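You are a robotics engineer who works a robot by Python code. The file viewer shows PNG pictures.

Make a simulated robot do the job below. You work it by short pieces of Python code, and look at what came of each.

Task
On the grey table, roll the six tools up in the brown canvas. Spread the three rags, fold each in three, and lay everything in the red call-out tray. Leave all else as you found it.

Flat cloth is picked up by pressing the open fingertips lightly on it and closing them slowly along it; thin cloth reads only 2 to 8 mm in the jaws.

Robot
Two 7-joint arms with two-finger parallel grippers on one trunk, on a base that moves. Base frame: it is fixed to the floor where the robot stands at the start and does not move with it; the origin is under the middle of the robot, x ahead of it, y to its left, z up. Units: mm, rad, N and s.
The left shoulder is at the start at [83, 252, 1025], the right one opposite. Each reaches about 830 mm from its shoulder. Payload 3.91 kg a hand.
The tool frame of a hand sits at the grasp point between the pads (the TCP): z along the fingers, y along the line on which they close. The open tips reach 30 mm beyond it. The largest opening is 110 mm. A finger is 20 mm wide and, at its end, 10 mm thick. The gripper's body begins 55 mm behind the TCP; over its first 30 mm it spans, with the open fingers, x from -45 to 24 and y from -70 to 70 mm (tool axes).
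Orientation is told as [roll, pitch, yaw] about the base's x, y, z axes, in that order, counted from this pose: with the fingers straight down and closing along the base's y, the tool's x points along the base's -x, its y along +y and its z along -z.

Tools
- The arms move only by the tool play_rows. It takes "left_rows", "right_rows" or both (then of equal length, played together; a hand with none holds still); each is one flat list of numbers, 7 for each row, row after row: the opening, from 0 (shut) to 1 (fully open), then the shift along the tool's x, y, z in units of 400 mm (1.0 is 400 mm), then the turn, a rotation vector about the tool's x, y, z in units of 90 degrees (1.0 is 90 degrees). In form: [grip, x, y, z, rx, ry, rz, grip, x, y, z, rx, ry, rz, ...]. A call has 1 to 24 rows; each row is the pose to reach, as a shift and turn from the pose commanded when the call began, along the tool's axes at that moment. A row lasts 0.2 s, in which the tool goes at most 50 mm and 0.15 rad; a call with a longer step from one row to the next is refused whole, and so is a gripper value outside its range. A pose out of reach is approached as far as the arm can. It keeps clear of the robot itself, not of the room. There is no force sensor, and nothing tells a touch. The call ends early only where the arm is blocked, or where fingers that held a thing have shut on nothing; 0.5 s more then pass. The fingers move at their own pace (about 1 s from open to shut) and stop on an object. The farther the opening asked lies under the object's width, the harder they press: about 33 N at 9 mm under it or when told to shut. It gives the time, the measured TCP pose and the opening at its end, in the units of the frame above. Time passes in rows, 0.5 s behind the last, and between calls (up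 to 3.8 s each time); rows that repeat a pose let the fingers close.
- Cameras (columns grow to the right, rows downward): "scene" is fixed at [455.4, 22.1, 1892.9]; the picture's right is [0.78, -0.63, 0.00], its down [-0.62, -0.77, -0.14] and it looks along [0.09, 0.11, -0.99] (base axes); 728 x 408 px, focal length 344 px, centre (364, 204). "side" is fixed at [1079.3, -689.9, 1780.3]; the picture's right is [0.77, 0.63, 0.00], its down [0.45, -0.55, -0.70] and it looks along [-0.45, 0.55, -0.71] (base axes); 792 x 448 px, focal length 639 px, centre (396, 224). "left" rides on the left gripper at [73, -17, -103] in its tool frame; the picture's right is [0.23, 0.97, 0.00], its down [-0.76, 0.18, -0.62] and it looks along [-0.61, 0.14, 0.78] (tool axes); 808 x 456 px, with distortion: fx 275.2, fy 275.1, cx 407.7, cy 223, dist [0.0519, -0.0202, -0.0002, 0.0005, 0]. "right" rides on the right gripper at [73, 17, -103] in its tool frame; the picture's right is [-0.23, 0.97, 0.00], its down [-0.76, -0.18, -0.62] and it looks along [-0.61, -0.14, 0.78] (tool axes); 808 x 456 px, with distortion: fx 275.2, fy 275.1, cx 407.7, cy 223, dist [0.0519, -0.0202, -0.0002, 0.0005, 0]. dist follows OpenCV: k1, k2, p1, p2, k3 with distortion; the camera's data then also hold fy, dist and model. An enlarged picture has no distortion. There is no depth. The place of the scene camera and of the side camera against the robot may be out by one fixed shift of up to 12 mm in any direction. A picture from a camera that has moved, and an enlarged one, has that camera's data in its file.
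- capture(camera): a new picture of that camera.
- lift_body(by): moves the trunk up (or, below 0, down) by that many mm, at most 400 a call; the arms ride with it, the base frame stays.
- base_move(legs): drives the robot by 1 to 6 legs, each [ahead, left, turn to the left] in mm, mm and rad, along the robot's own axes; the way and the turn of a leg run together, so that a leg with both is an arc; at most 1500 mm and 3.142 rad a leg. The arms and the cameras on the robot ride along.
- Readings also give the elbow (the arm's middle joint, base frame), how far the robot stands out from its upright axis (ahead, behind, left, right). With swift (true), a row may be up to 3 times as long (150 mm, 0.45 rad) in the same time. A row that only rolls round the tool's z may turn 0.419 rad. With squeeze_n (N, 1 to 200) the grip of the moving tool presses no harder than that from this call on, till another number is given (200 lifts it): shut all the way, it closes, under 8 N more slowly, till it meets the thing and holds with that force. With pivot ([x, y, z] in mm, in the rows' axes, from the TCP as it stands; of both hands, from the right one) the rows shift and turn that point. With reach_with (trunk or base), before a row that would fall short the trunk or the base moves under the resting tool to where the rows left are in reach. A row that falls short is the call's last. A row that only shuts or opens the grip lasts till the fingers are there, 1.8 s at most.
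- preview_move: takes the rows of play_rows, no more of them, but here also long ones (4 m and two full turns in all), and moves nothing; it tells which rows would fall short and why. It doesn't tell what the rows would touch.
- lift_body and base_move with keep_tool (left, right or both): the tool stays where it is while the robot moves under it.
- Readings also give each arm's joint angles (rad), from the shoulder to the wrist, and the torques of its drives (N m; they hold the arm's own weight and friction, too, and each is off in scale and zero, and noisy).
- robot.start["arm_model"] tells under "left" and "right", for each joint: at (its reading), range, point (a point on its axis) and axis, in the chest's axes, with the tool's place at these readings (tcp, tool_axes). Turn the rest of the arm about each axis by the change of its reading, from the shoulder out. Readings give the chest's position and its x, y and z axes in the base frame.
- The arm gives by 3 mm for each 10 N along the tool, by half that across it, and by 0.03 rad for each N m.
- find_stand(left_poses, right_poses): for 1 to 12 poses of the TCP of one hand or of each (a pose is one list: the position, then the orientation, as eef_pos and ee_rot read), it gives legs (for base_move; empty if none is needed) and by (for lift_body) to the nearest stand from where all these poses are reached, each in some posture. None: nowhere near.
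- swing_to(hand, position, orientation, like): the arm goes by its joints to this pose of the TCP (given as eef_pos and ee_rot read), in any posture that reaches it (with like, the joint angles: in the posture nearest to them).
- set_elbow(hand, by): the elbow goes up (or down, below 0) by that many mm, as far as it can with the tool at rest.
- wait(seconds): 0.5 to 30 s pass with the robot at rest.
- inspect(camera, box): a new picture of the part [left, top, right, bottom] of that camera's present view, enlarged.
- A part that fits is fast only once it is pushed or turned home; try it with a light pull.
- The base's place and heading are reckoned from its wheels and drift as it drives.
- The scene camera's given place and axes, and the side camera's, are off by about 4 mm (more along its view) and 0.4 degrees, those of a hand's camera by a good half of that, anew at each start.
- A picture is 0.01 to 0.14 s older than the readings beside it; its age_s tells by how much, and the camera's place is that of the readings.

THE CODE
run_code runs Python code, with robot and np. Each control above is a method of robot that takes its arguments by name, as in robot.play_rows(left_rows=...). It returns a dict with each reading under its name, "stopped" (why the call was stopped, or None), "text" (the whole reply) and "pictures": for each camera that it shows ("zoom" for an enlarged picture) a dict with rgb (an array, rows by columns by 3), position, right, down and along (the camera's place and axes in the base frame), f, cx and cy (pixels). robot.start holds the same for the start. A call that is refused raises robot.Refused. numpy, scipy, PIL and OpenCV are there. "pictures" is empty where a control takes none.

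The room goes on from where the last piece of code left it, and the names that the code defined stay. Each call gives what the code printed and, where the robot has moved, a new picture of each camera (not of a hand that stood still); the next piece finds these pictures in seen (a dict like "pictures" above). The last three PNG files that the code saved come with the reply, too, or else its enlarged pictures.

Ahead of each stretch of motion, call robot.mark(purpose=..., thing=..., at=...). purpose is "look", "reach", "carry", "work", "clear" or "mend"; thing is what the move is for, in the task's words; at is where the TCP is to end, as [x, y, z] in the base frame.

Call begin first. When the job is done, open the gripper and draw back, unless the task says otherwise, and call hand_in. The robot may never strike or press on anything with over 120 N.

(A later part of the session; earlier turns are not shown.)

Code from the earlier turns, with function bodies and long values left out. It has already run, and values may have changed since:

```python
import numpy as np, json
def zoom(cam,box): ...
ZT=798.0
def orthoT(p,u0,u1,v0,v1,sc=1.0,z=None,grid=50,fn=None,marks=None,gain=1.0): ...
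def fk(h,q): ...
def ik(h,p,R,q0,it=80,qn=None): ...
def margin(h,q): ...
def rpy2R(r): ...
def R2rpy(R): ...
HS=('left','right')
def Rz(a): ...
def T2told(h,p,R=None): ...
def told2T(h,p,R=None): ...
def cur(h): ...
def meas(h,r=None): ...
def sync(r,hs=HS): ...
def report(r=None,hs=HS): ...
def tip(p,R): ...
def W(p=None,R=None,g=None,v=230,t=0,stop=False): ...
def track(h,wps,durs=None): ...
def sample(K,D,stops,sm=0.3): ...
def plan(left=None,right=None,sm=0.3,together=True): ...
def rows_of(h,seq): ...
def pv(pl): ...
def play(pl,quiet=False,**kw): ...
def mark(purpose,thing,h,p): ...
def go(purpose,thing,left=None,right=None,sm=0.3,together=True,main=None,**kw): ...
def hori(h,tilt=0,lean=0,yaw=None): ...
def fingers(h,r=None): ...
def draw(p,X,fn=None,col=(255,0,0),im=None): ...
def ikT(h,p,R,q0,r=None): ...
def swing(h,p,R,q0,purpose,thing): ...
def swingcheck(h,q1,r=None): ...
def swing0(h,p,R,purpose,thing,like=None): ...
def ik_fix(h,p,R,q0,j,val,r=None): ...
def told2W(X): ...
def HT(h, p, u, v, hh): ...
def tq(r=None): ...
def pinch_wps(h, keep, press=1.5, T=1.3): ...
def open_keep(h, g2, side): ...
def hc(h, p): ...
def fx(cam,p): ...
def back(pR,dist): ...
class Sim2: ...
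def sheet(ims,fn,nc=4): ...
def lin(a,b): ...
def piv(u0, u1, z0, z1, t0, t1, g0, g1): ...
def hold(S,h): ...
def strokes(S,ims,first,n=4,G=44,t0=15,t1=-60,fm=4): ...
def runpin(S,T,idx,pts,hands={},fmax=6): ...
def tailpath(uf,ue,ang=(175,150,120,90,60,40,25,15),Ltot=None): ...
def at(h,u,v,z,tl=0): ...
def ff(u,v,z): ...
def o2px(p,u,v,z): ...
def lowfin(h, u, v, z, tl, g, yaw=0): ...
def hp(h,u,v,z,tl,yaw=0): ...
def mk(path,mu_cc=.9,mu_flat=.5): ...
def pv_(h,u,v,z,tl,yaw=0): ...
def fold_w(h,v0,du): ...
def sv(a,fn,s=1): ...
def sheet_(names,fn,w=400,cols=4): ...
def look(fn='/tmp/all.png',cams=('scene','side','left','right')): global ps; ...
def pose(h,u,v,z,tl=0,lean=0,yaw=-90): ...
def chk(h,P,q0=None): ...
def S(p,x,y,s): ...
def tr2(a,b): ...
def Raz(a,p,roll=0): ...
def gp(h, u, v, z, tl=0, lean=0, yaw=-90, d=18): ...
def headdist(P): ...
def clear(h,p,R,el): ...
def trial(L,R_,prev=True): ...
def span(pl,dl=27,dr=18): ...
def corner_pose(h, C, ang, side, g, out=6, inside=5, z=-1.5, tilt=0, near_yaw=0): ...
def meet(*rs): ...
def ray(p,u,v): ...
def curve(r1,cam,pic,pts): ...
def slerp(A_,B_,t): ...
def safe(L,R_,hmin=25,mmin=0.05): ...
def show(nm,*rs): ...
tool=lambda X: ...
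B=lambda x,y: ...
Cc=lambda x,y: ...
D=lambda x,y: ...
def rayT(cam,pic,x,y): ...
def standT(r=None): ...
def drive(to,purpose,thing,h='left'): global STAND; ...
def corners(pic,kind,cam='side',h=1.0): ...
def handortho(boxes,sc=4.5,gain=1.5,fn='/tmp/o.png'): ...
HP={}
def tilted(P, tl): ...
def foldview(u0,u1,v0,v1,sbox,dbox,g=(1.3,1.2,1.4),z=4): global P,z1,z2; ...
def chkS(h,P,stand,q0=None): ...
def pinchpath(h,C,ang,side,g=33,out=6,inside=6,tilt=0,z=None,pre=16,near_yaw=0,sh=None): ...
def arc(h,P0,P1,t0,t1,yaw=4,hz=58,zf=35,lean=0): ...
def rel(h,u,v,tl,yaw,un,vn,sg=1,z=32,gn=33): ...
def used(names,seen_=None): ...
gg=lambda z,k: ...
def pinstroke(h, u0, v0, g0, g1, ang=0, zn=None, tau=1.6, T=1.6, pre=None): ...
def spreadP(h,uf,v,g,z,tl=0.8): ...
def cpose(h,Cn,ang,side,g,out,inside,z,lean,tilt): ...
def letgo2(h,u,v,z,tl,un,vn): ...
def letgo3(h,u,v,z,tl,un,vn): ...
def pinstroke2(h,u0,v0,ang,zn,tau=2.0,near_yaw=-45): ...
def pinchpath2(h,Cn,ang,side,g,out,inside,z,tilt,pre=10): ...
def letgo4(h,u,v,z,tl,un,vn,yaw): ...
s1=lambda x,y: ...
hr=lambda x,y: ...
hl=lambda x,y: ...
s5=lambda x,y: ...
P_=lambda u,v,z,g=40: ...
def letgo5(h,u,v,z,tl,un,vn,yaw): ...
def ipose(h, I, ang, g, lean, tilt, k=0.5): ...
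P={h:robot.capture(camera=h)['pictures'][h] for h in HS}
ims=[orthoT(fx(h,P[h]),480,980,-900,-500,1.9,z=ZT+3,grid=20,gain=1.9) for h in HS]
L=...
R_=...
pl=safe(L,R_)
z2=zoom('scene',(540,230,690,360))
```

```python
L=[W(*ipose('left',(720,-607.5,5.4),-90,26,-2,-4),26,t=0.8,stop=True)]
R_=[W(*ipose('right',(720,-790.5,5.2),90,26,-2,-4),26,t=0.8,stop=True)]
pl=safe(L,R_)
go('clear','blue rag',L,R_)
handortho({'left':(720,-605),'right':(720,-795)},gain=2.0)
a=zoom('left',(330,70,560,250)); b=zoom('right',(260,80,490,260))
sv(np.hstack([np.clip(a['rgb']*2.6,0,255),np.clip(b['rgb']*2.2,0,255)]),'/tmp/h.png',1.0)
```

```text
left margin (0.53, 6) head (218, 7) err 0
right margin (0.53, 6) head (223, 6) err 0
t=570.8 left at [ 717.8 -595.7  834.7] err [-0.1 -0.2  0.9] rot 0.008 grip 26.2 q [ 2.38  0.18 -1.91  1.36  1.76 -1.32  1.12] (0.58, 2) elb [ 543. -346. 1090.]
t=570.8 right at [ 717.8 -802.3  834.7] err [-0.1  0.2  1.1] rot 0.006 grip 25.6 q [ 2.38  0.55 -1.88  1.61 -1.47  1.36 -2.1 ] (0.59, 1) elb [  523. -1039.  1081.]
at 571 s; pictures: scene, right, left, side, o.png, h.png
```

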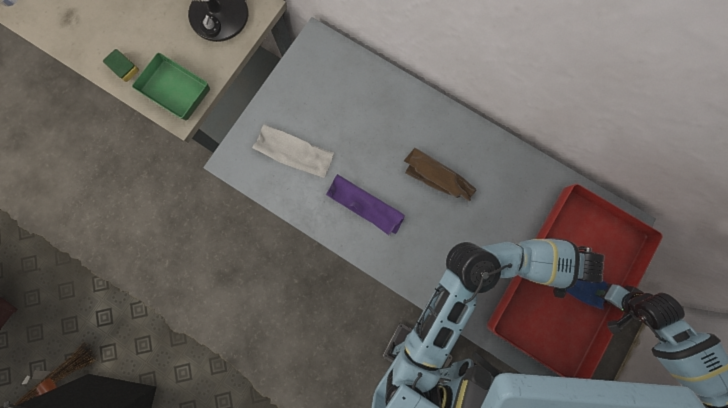

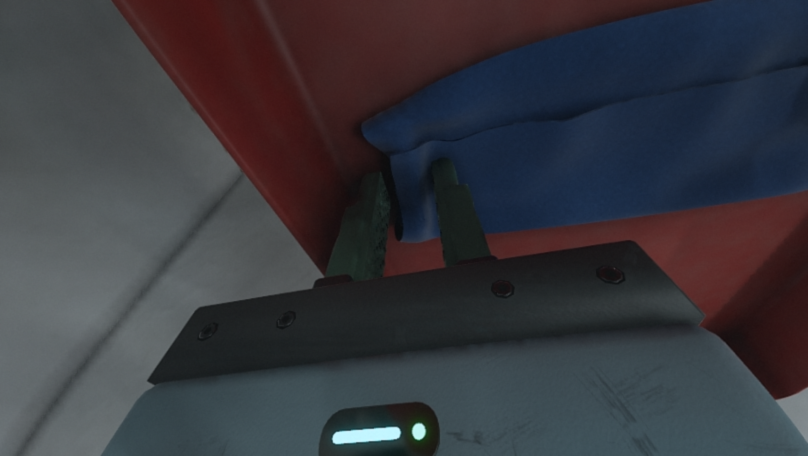

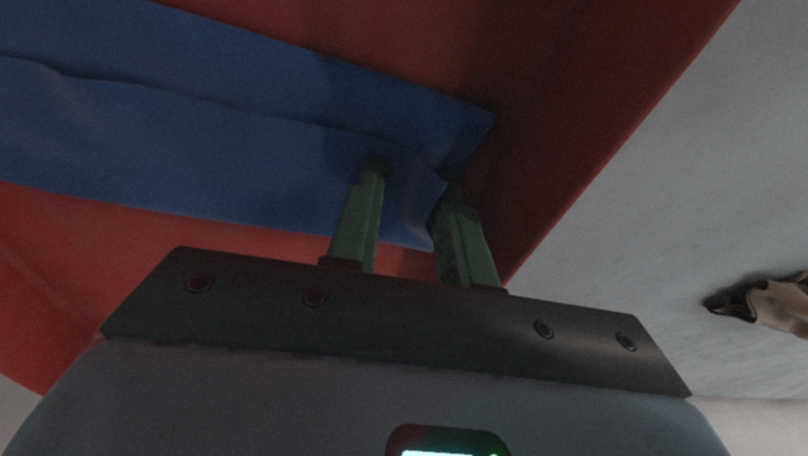

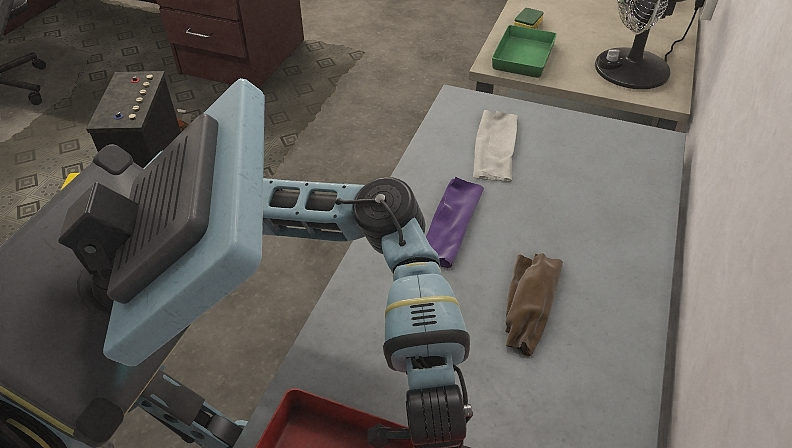

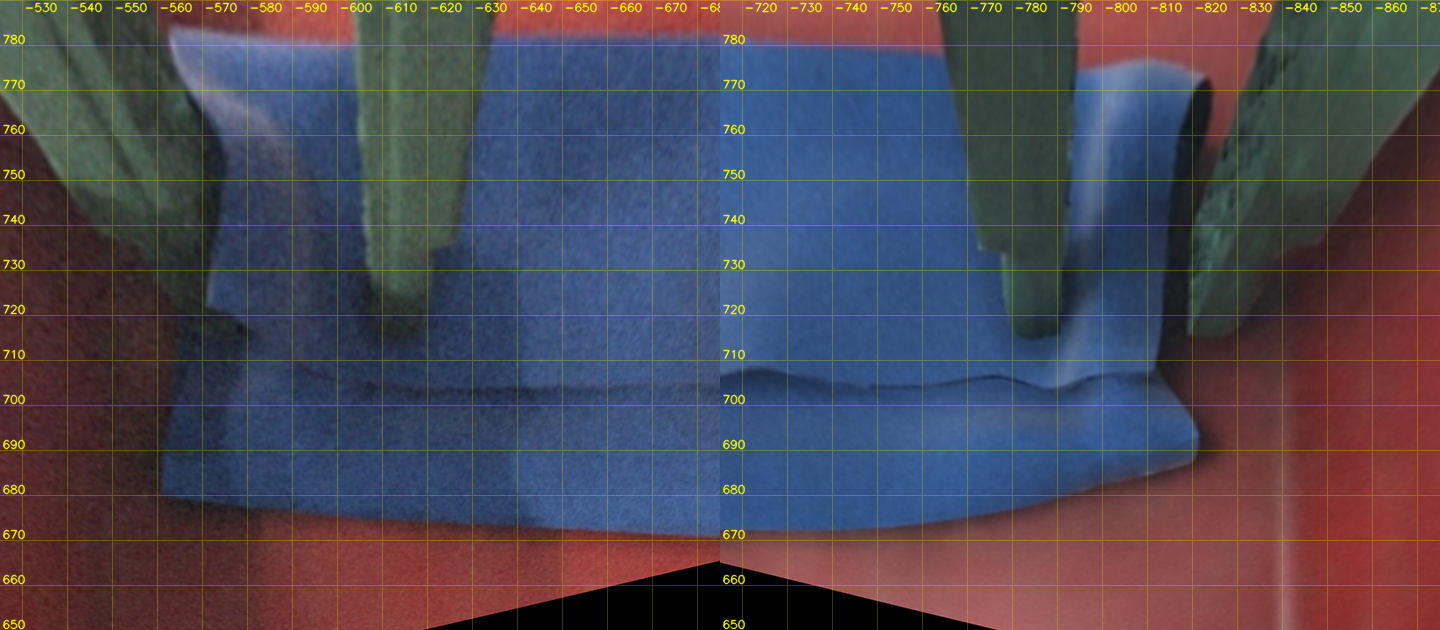

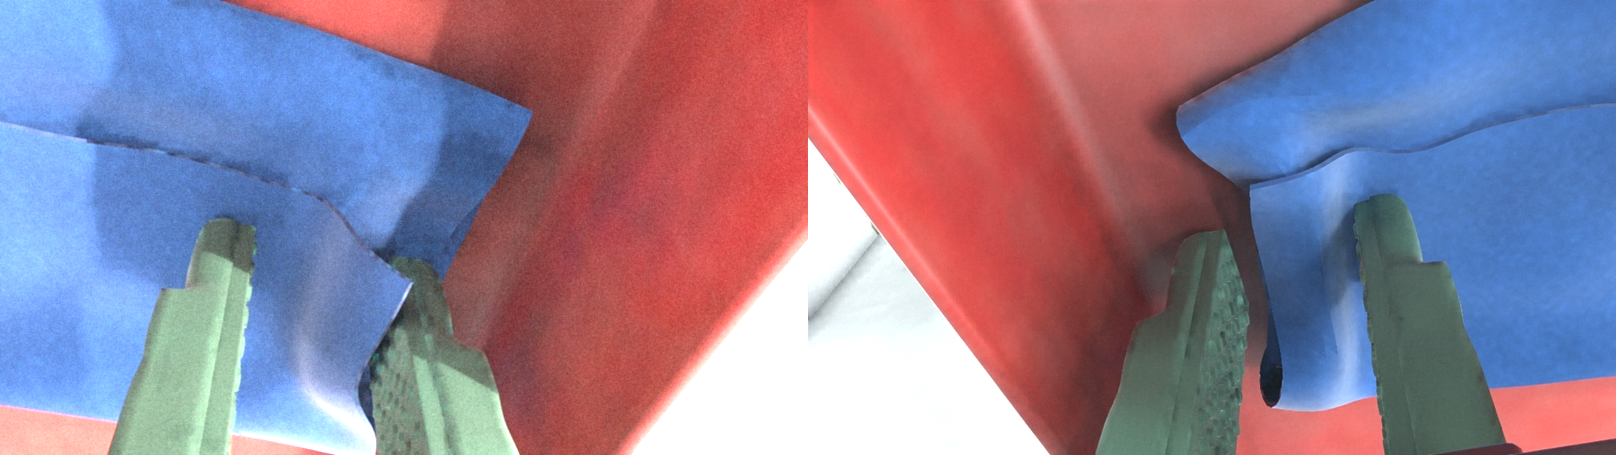

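```python
L=[W(cur('left')[0]+[0,2,14],v=50),W(cur('left')[0]+[0,0,36],v=80,stop=True)]
R_=[W(cur('right')[0]+[0,0,14],v=50),W(cur('right')[0]+[0,0,36],v=80,stop=True)]
go('clear','blue rag',L,R_)
handortho({'left':(720,-605),'right':(720,-795)},gain=2.0)
a=zoom('left',(300,50,560,250)); b=zoom('right',(260,50,520,250))
sv(np.hstack([np.clip(a['rgb']*2.4,0,255),np.clip(b['rgb']*2.0,0,255)]),'/tmp/h.png',1.0)
z2=zoom('scene',(560,260,650,330)); sv(np.clip(z2['rgb']*1.6,0,255),'/tmp/z2.png',1.4)
```

```text
t=572.3 left at [ 718.2 -596.2  870.1] err [ 0.3 -0.6  0.3] rot 0.007 grip 26.2 q [ 2.44  0.18 -1.89  1.36  1.82 -1.37  1.1 ] (0.52, 1) elb [ 539. -346. 1111.]
t=572.3 right at [ 718.4 -802.4  869.8] err [0.5 0.1 0.2] rot 0.002 grip 25.5 q [ 2.44  0.56 -1.85  1.61 -1.43  1.43 -2.12] (0.53, 1) elb [  519. -1040.  1095.]
at 572 s; pictures: scene, right, left, side, o.png, h.png, z2.png
```

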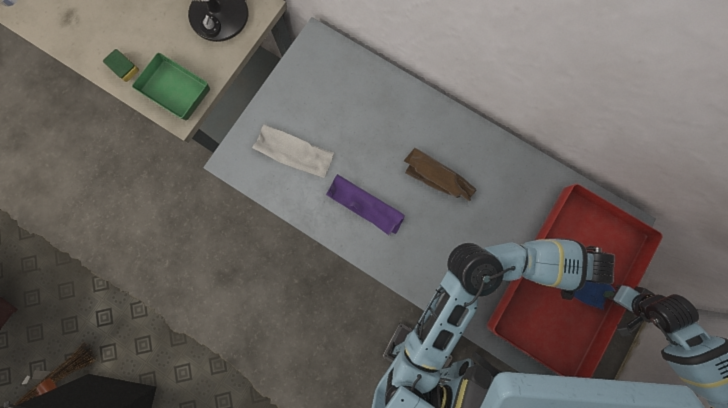

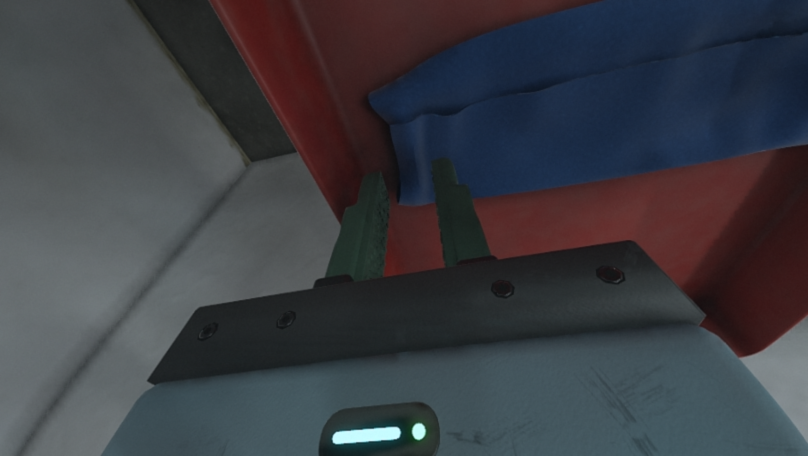

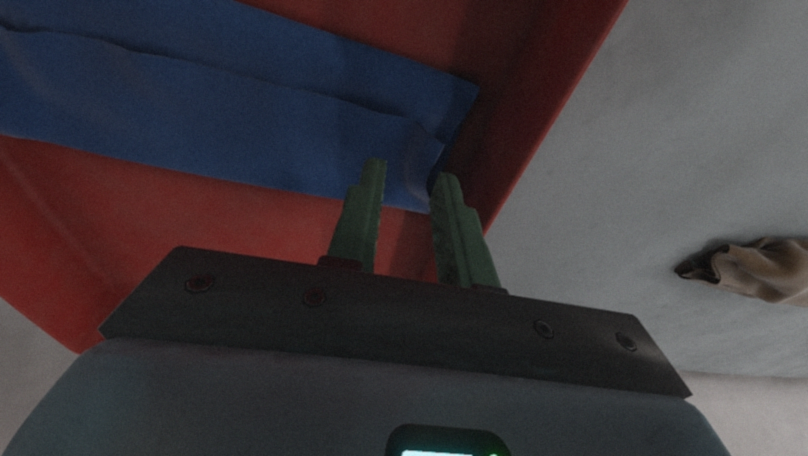

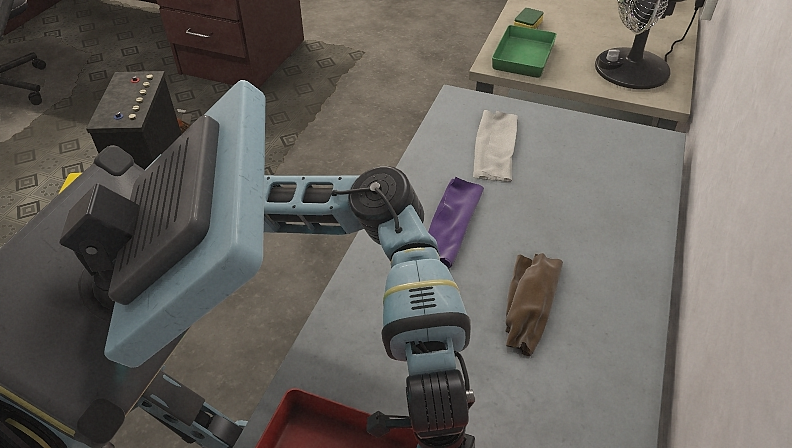

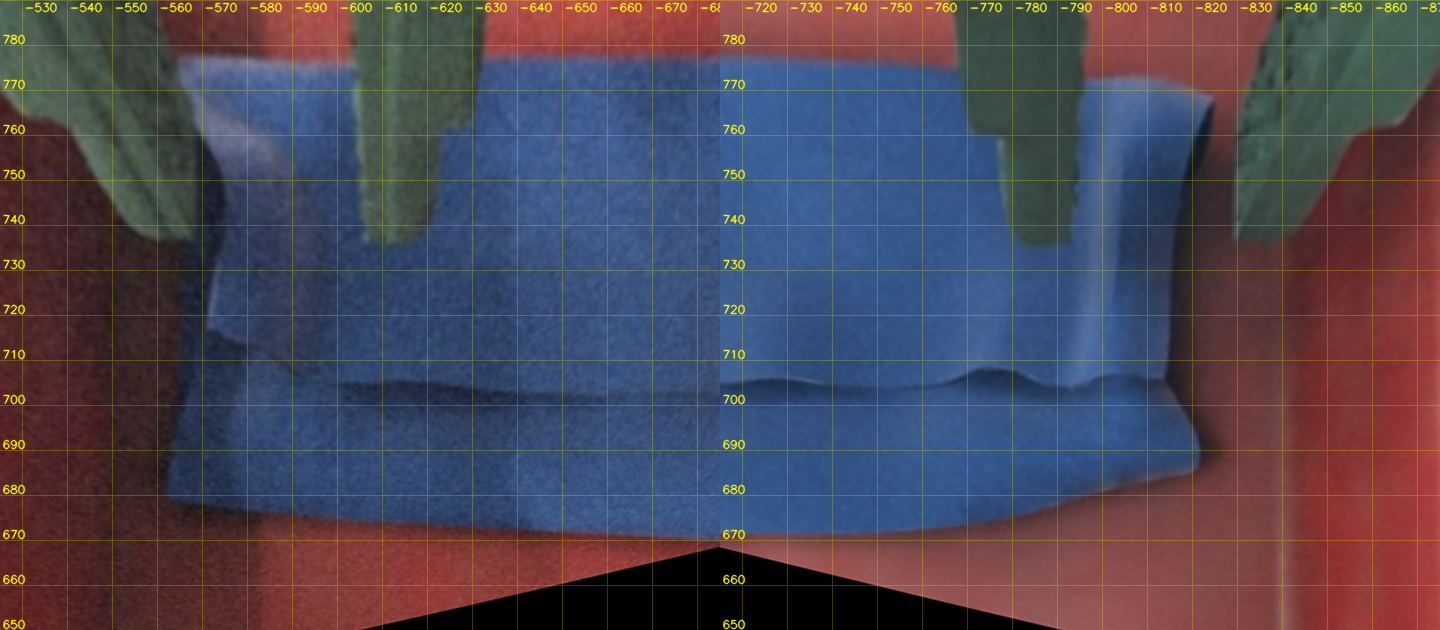

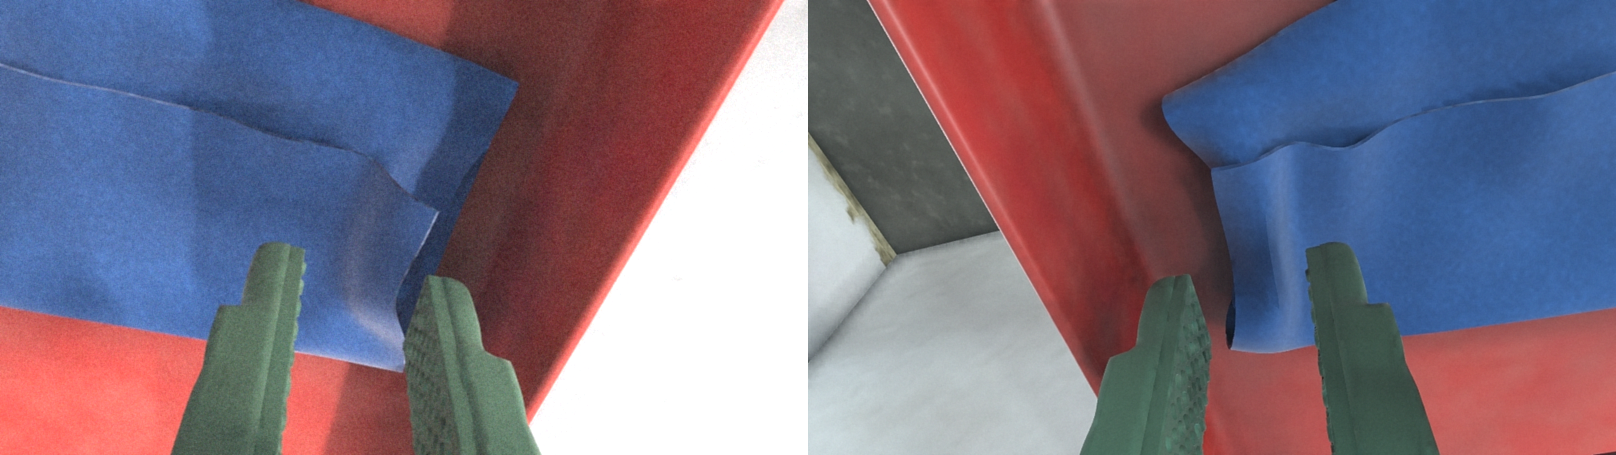

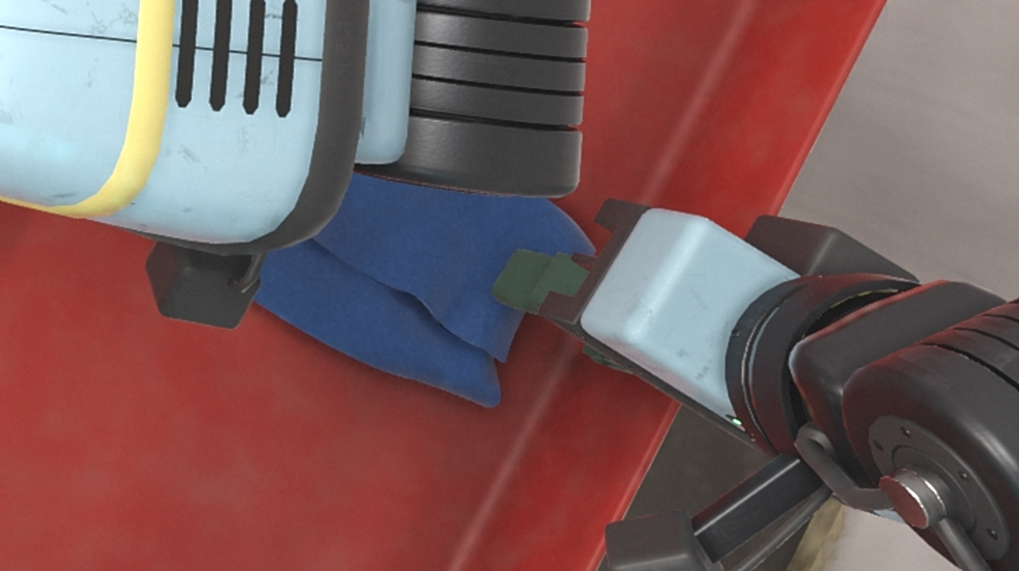

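```python
def sp(h,u,v,z,lean=-4,tilt=-4):
    return ipose(h,(u,v,z),-90 if h=='left' else 90,0,lean,tilt)
L=[W(*sp('left',728,-612,22),0,v=70,t=0.5),W(*sp('left',728,-608,6.3),0,v=50),W(*sp('left',728,-578,5.8),0,v=45,stop=True),W(*sp('left',728,-579,30),0,v=80),W(*sp('left',726,-590,95),0,v=160,stop=True)]
R_=[W(*sp('right',726,-782,22),0,v=70,t=0.5),W(*sp('right',726,-786,6.3),0,v=50),W(*sp('right',726,-817,5.8),0,v=45,stop=True),W(*sp('right',726,-816,30),0,v=80),W(*sp('right',724,-805,95),0,v=160,stop=True)]
pl=safe(L,R_)
go('work','blue rag',L,R_)
P={h:robot.capture(camera=h)['pictures'][h] for h in HS}
sv(np.hstack([orthoT(fx(h,P[h]),640,820,-860,-535,2.4,z=ZT+8,grid=20,gain=1.8) for h in HS]),'/tmp/o.png')
z2=zoom('scene',(540,245,650,335)); sv(np.clip(z2['rgb']*1.6,0,255),'/tmp/z2.png',1.4)
```

```text
left margin (0.41, 6) head (179, 5) err 0
right margin (0.4, 6) head (186, 5) err 0
t=576.0 left at [ 723.8 -592.5  923.2] err [-0.1 -0.4  0.3] rot 0.004 grip 0.0 q [ 2.52  0.16 -1.86  1.29  1.87 -1.48  1.05] (0.45, 1) elb [ 533. -353. 1135.]
t=576.0 right at [ 721.8 -802.8  923.5] err [-0.1  0.1  0.6] rot 0.002 grip 0.0 q [ 2.53  0.52 -1.84  1.55 -1.35  1.52 -2.15] (0.44, 1) elb [  515. -1030.  1125.]
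at 576 s; pictures: scene, right, left, side, o.png, z2.png
```

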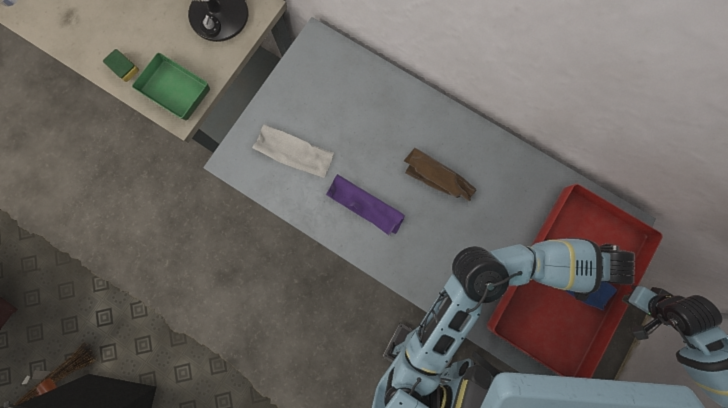

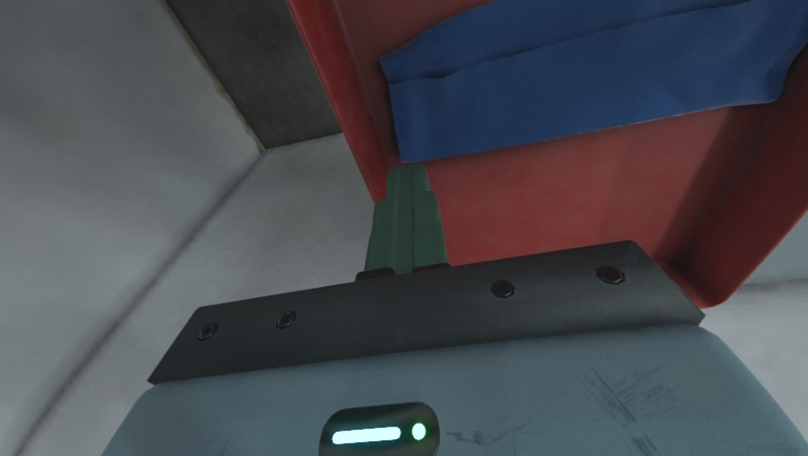

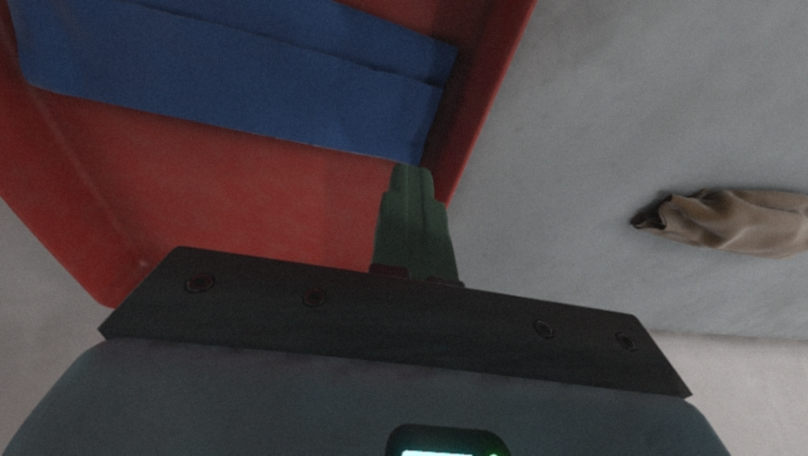

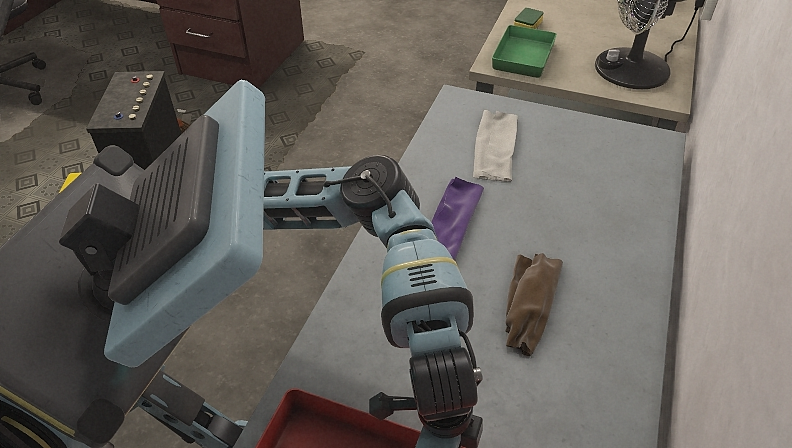

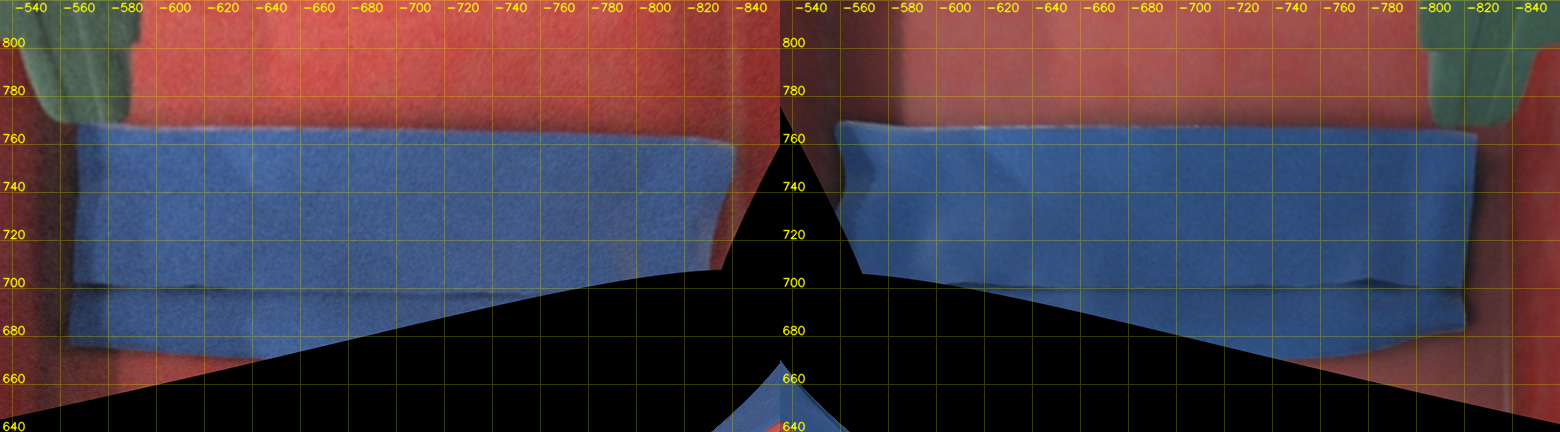

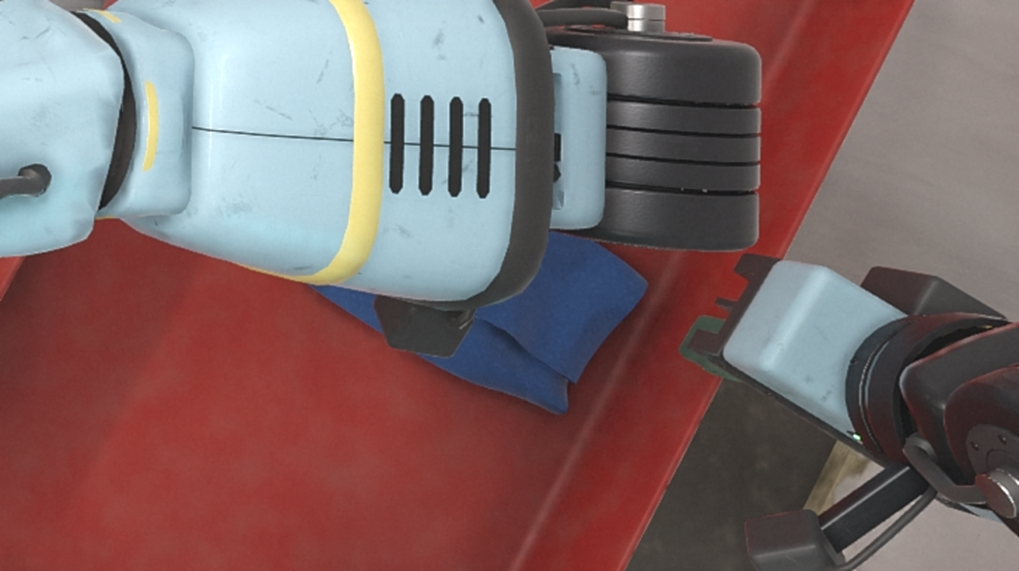

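```python
def fixview(u0,u1,v0,v1,sbox,dbox,z=5,g=(1.4,1.3),fn='/tmp/o.png'):
    a=zoom('scene',sbox); b=zoom('side',dbox); sc=800/(v1-v0)
    sv(np.hstack([orthoT(fx('scene',a),u0,u1,v0,v1,sc,z=ZT+z,grid=20,gain=g[0]),orthoT(fx('side',b),u0,u1,v0,v1,sc,z=ZT+z,grid=20,gain=g[1])]),fn); return a,b
a,b=fixview(480,650,-210,130,(315,160,415,250),(410,165,510,280),fn='/tmp/p.png')
a,b=fixview(490,690,80,420,(245,110,345,190),(450,95,545,195),g=(1.1,1.1),fn='/tmp/w.png')
a,b=fixview(670,860,-360,-30,(390,130,490,215),(485,240,585,365),z=15,g=(1.6,1.6),fn='/tmp/r.png')
```

```text
at 576 s; pictures: p.png, w.png, r.png
```

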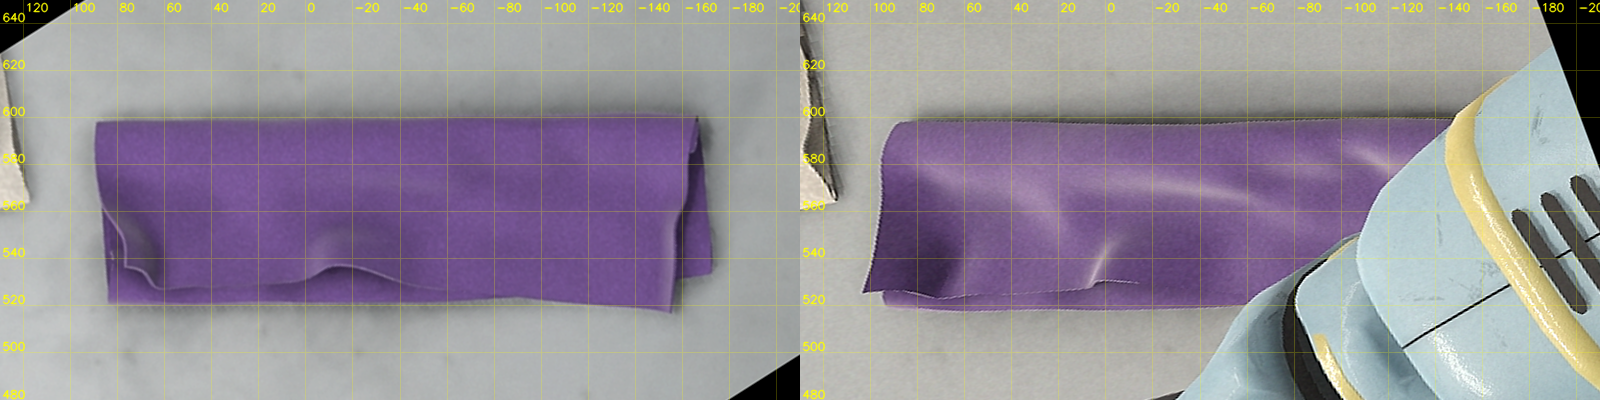

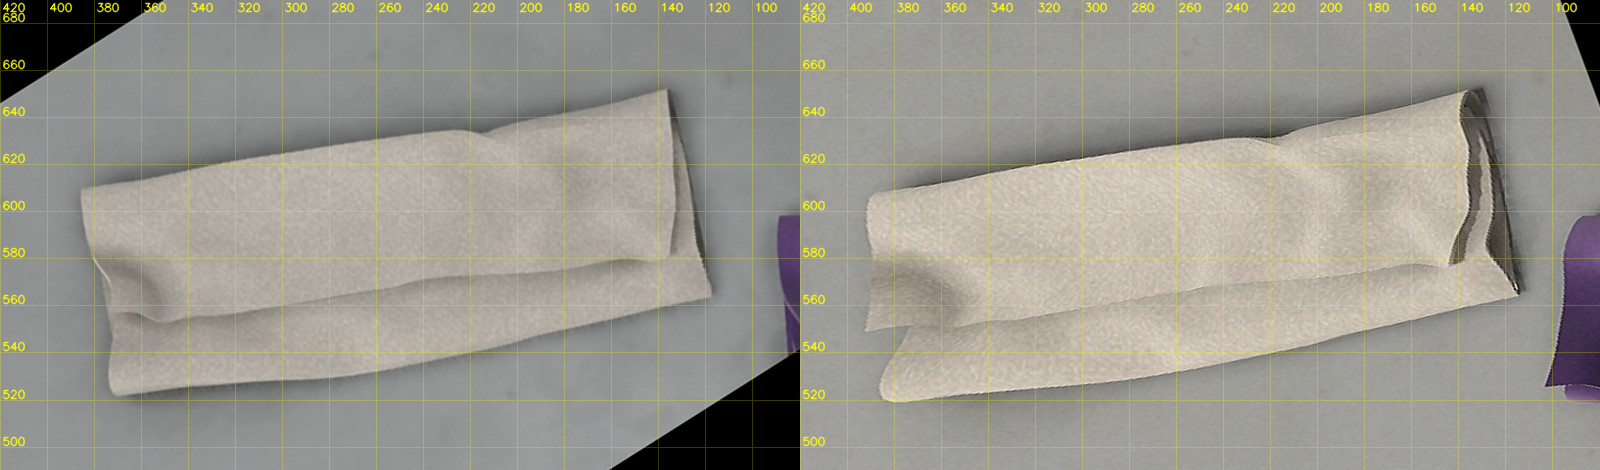

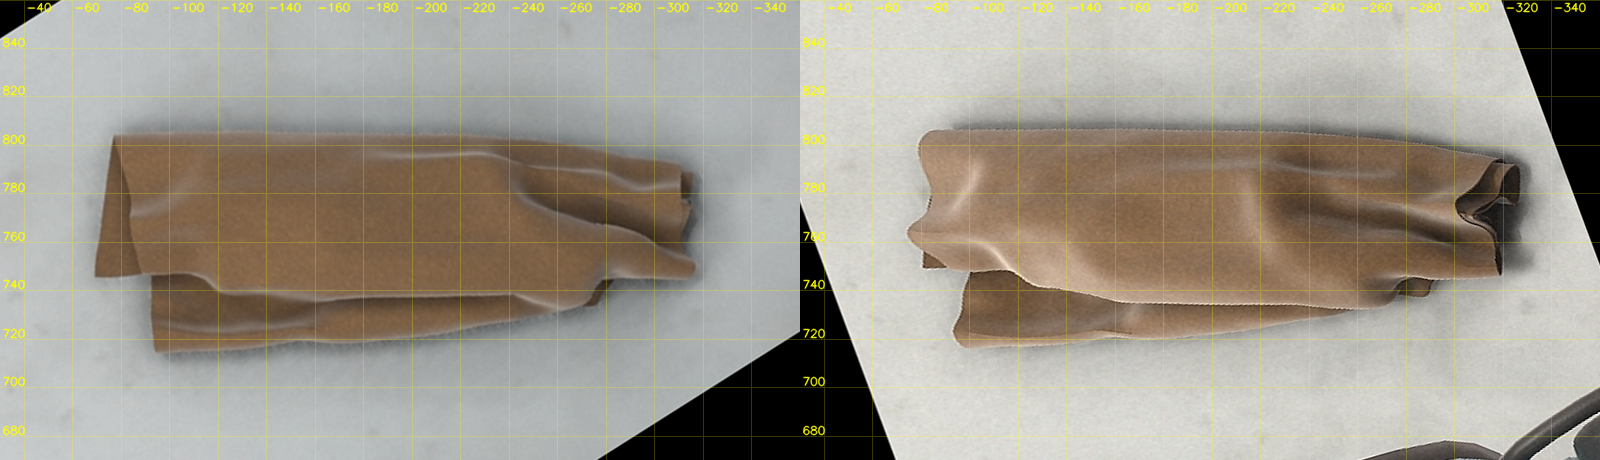

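```python
drive((47,-20),'reach','purple rag')
L=[W(*ipose('left',(559,51,45),-90,41,4,-4),41,v=170,stop=True)]
R_=[W(*ipose('right',(559,-130,45),90,46,4,-4),46,v=170,stop=True)]
pl=safe(L,R_)
go('reach','purple rag',L,R_)
def ho(boxes,z=5,sc=4.5,gain=1.6,fn='/tmp/o.png'):
    ims=[]
    for h,(u,v) in boxes.items():
        P=robot.capture(camera=h)['pictures'][h]; HP[h]=P
        ims.append(orthoT(fx(h,P),u-70,u+70,v-80,v+80,sc,z=ZT+z,grid=10,gain=gain))
    sv(np.hstack(ims),fn)
ho({'left':(560,70),'right':(560,-150)})
b=zoom('side',(410,165,510,280)); sv(np.clip(b['rgb']*1.3,0,255),'/tmp/z1.png',1.5)
```

```text
stand [ 42.6 -25.3] heading 0.024 None
t=582.0 left at [629.1  26.5 922.7] err [0. 0. 0.] rot 0.000 grip 0.0 q [ 2.52  0.16 -1.86  1.29  1.87 -1.48  1.05] (0.45, 1) elb [ 436.  263. 1135.]
t=582.0 right at [ 628.4 -184.2  922.9] err [0. 0. 0.] rot 0.000 grip 0.0 q [ 2.53  0.53 -1.84  1.56 -1.35  1.52 -2.15] (0.44, 1) elb [ 424. -414. 1125.]
left margin (0.47, 6) head (178, 7) err 0
right margin (0.44, 6) head (172, 5) err 0
t=583.5 left at [556.7  73.1 871.1] err [-0.2 -0.4 -0.3] rot 0.004 grip 40.9 q [ 2.49  0.46 -1.89  1.78  1.78 -1.26  1.25] (0.47, 1) elb [ 416.  360. 1120.]
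t=583.5 right at [ 556.7 -155.   871.4] err [-0.3  0.   0.2] rot 0.003 grip 46.2 q [ 2.46  0.63 -1.83  1.89 -1.41  1.34 -1.9 ] (0.5, 1) elb [ 414. -445. 1100.]
at 583 s; pictures: scene, right, left, side, o.png, z1.png
```

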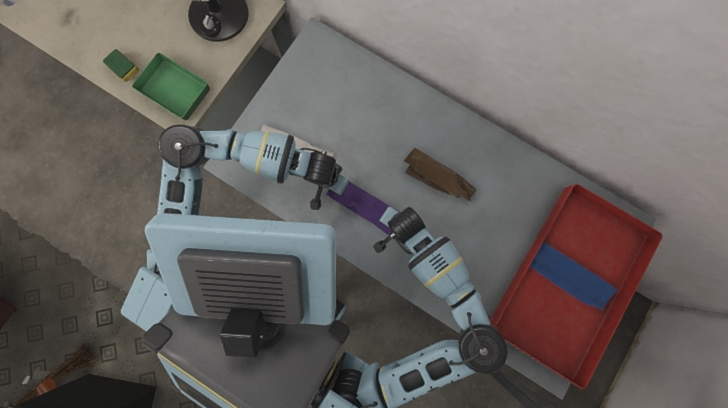

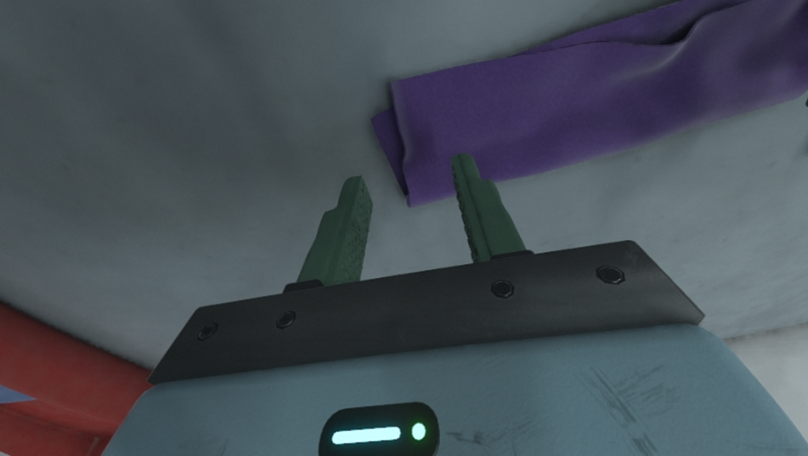

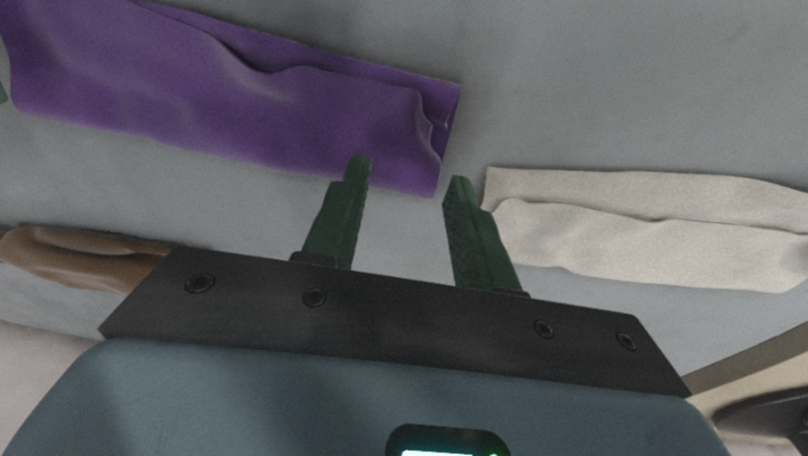

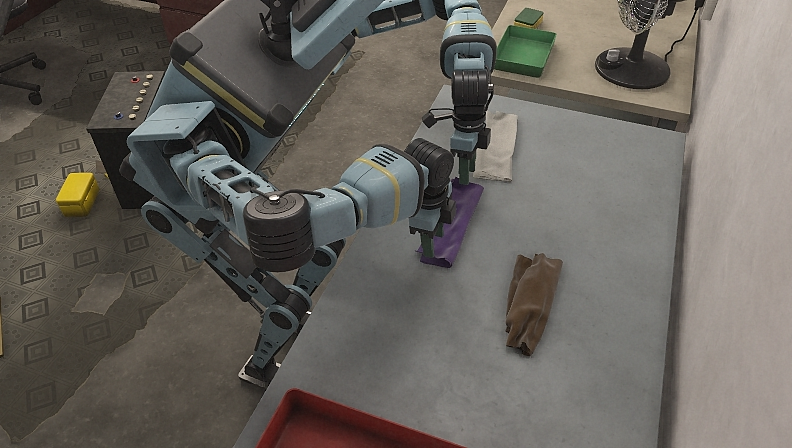

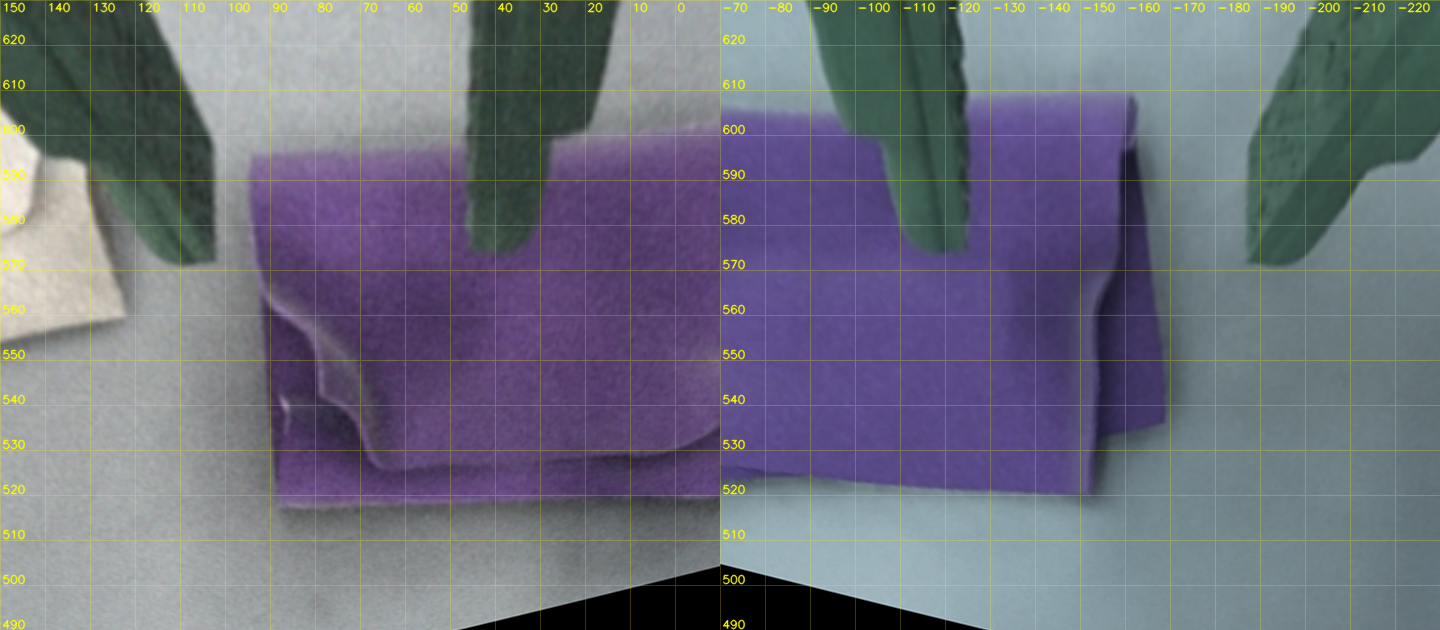

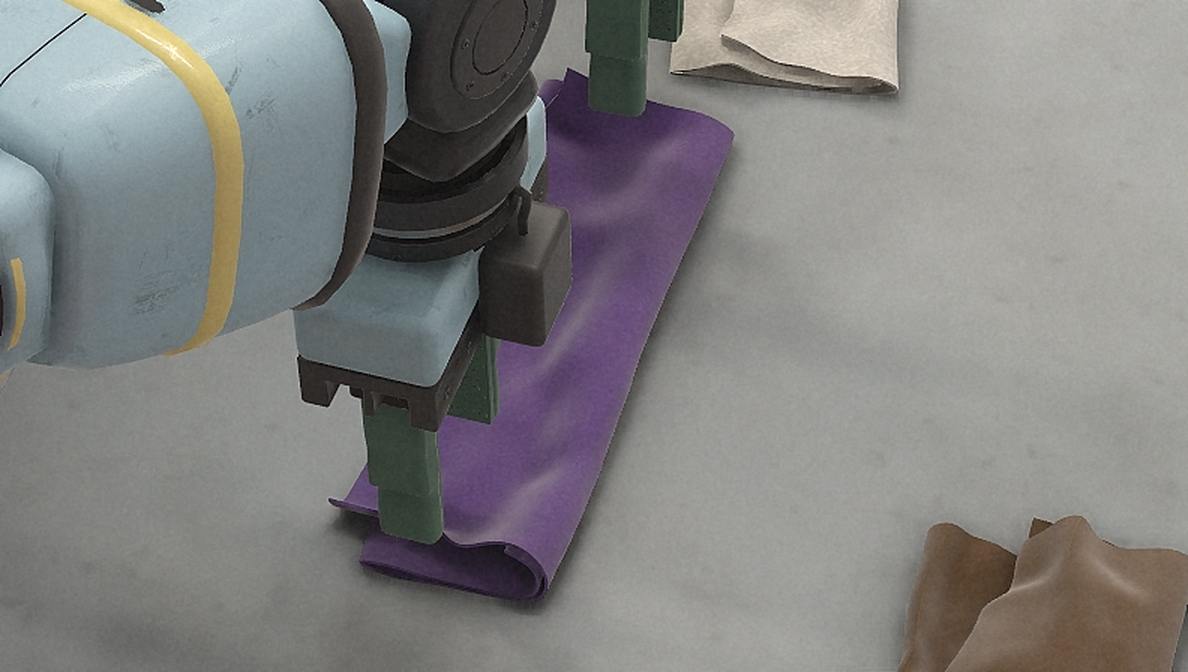

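```python
def endpinch(h,I,ang,g,z):
    e=np.array([np.cos(np.radians(ang)),np.sin(np.radians(ang))]); I=np.array(I,float); I2=I-e*1.0
    return [W(*ipose(h,(*I,z+12),ang,g,4,-4),g,v=90),W(*ipose(h,(*I,z),ang,g,4,-4),g,v=40,stop=True),
            W(*ipose(h,(*I,z+.2),ang,34,5.5,-4),34,t=0.35),W(*ipose(h,(*I,z+.2),ang,19,8,-4),19,t=0.6),W(*ipose(h,(*I2,z-.2),ang,0,8,-4),0,t=0.8,stop=True)]
L=endpinch('left',(558,55),-90,42,2.1); R_=endpinch('right',(561,-128),90,45,1.5)
pl=safe(L,R_)
go('reach','purple rag',L,R_)
a=zoom('left',(330,70,520,250)); b=zoom('right',(290,80,480,260))
sv(np.hstack([np.clip(a['rgb']*2.2,0,255),np.clip(b['rgb']*1.8,0,255)]),'/tmp/h.png',1.0)
b=zoom('side',(410,165,510,280)); sv(np.clip(b['rgb']*1.3,0,255),'/tmp/z1.png',1.5)
```

```text
left margin (0.59, 6) head (212, 5) err 0
right margin (0.58, 6) head (172, 5) err 0
t=587.0 left at [555.8  59.9 831.3] err [-0.1 -0.3  1.8] rot 0.004 grip 8.0 q [ 2.4   0.45 -1.89  1.79  1.7  -1.16  1.27] (0.57, 1) elb [ 424.  361. 1092.]
t=587.0 right at [ 558.4 -133.4  829.7] err [-0.5 -0.3  0.8] rot 0.004 grip 8.0 q [ 2.37  0.61 -1.85  1.88 -1.49  1.21 -1.87] (0.6, 1) elb [ 424. -437. 1076.]
at 587 s; pictures: scene, right, left, side, h.png, z1.png
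```

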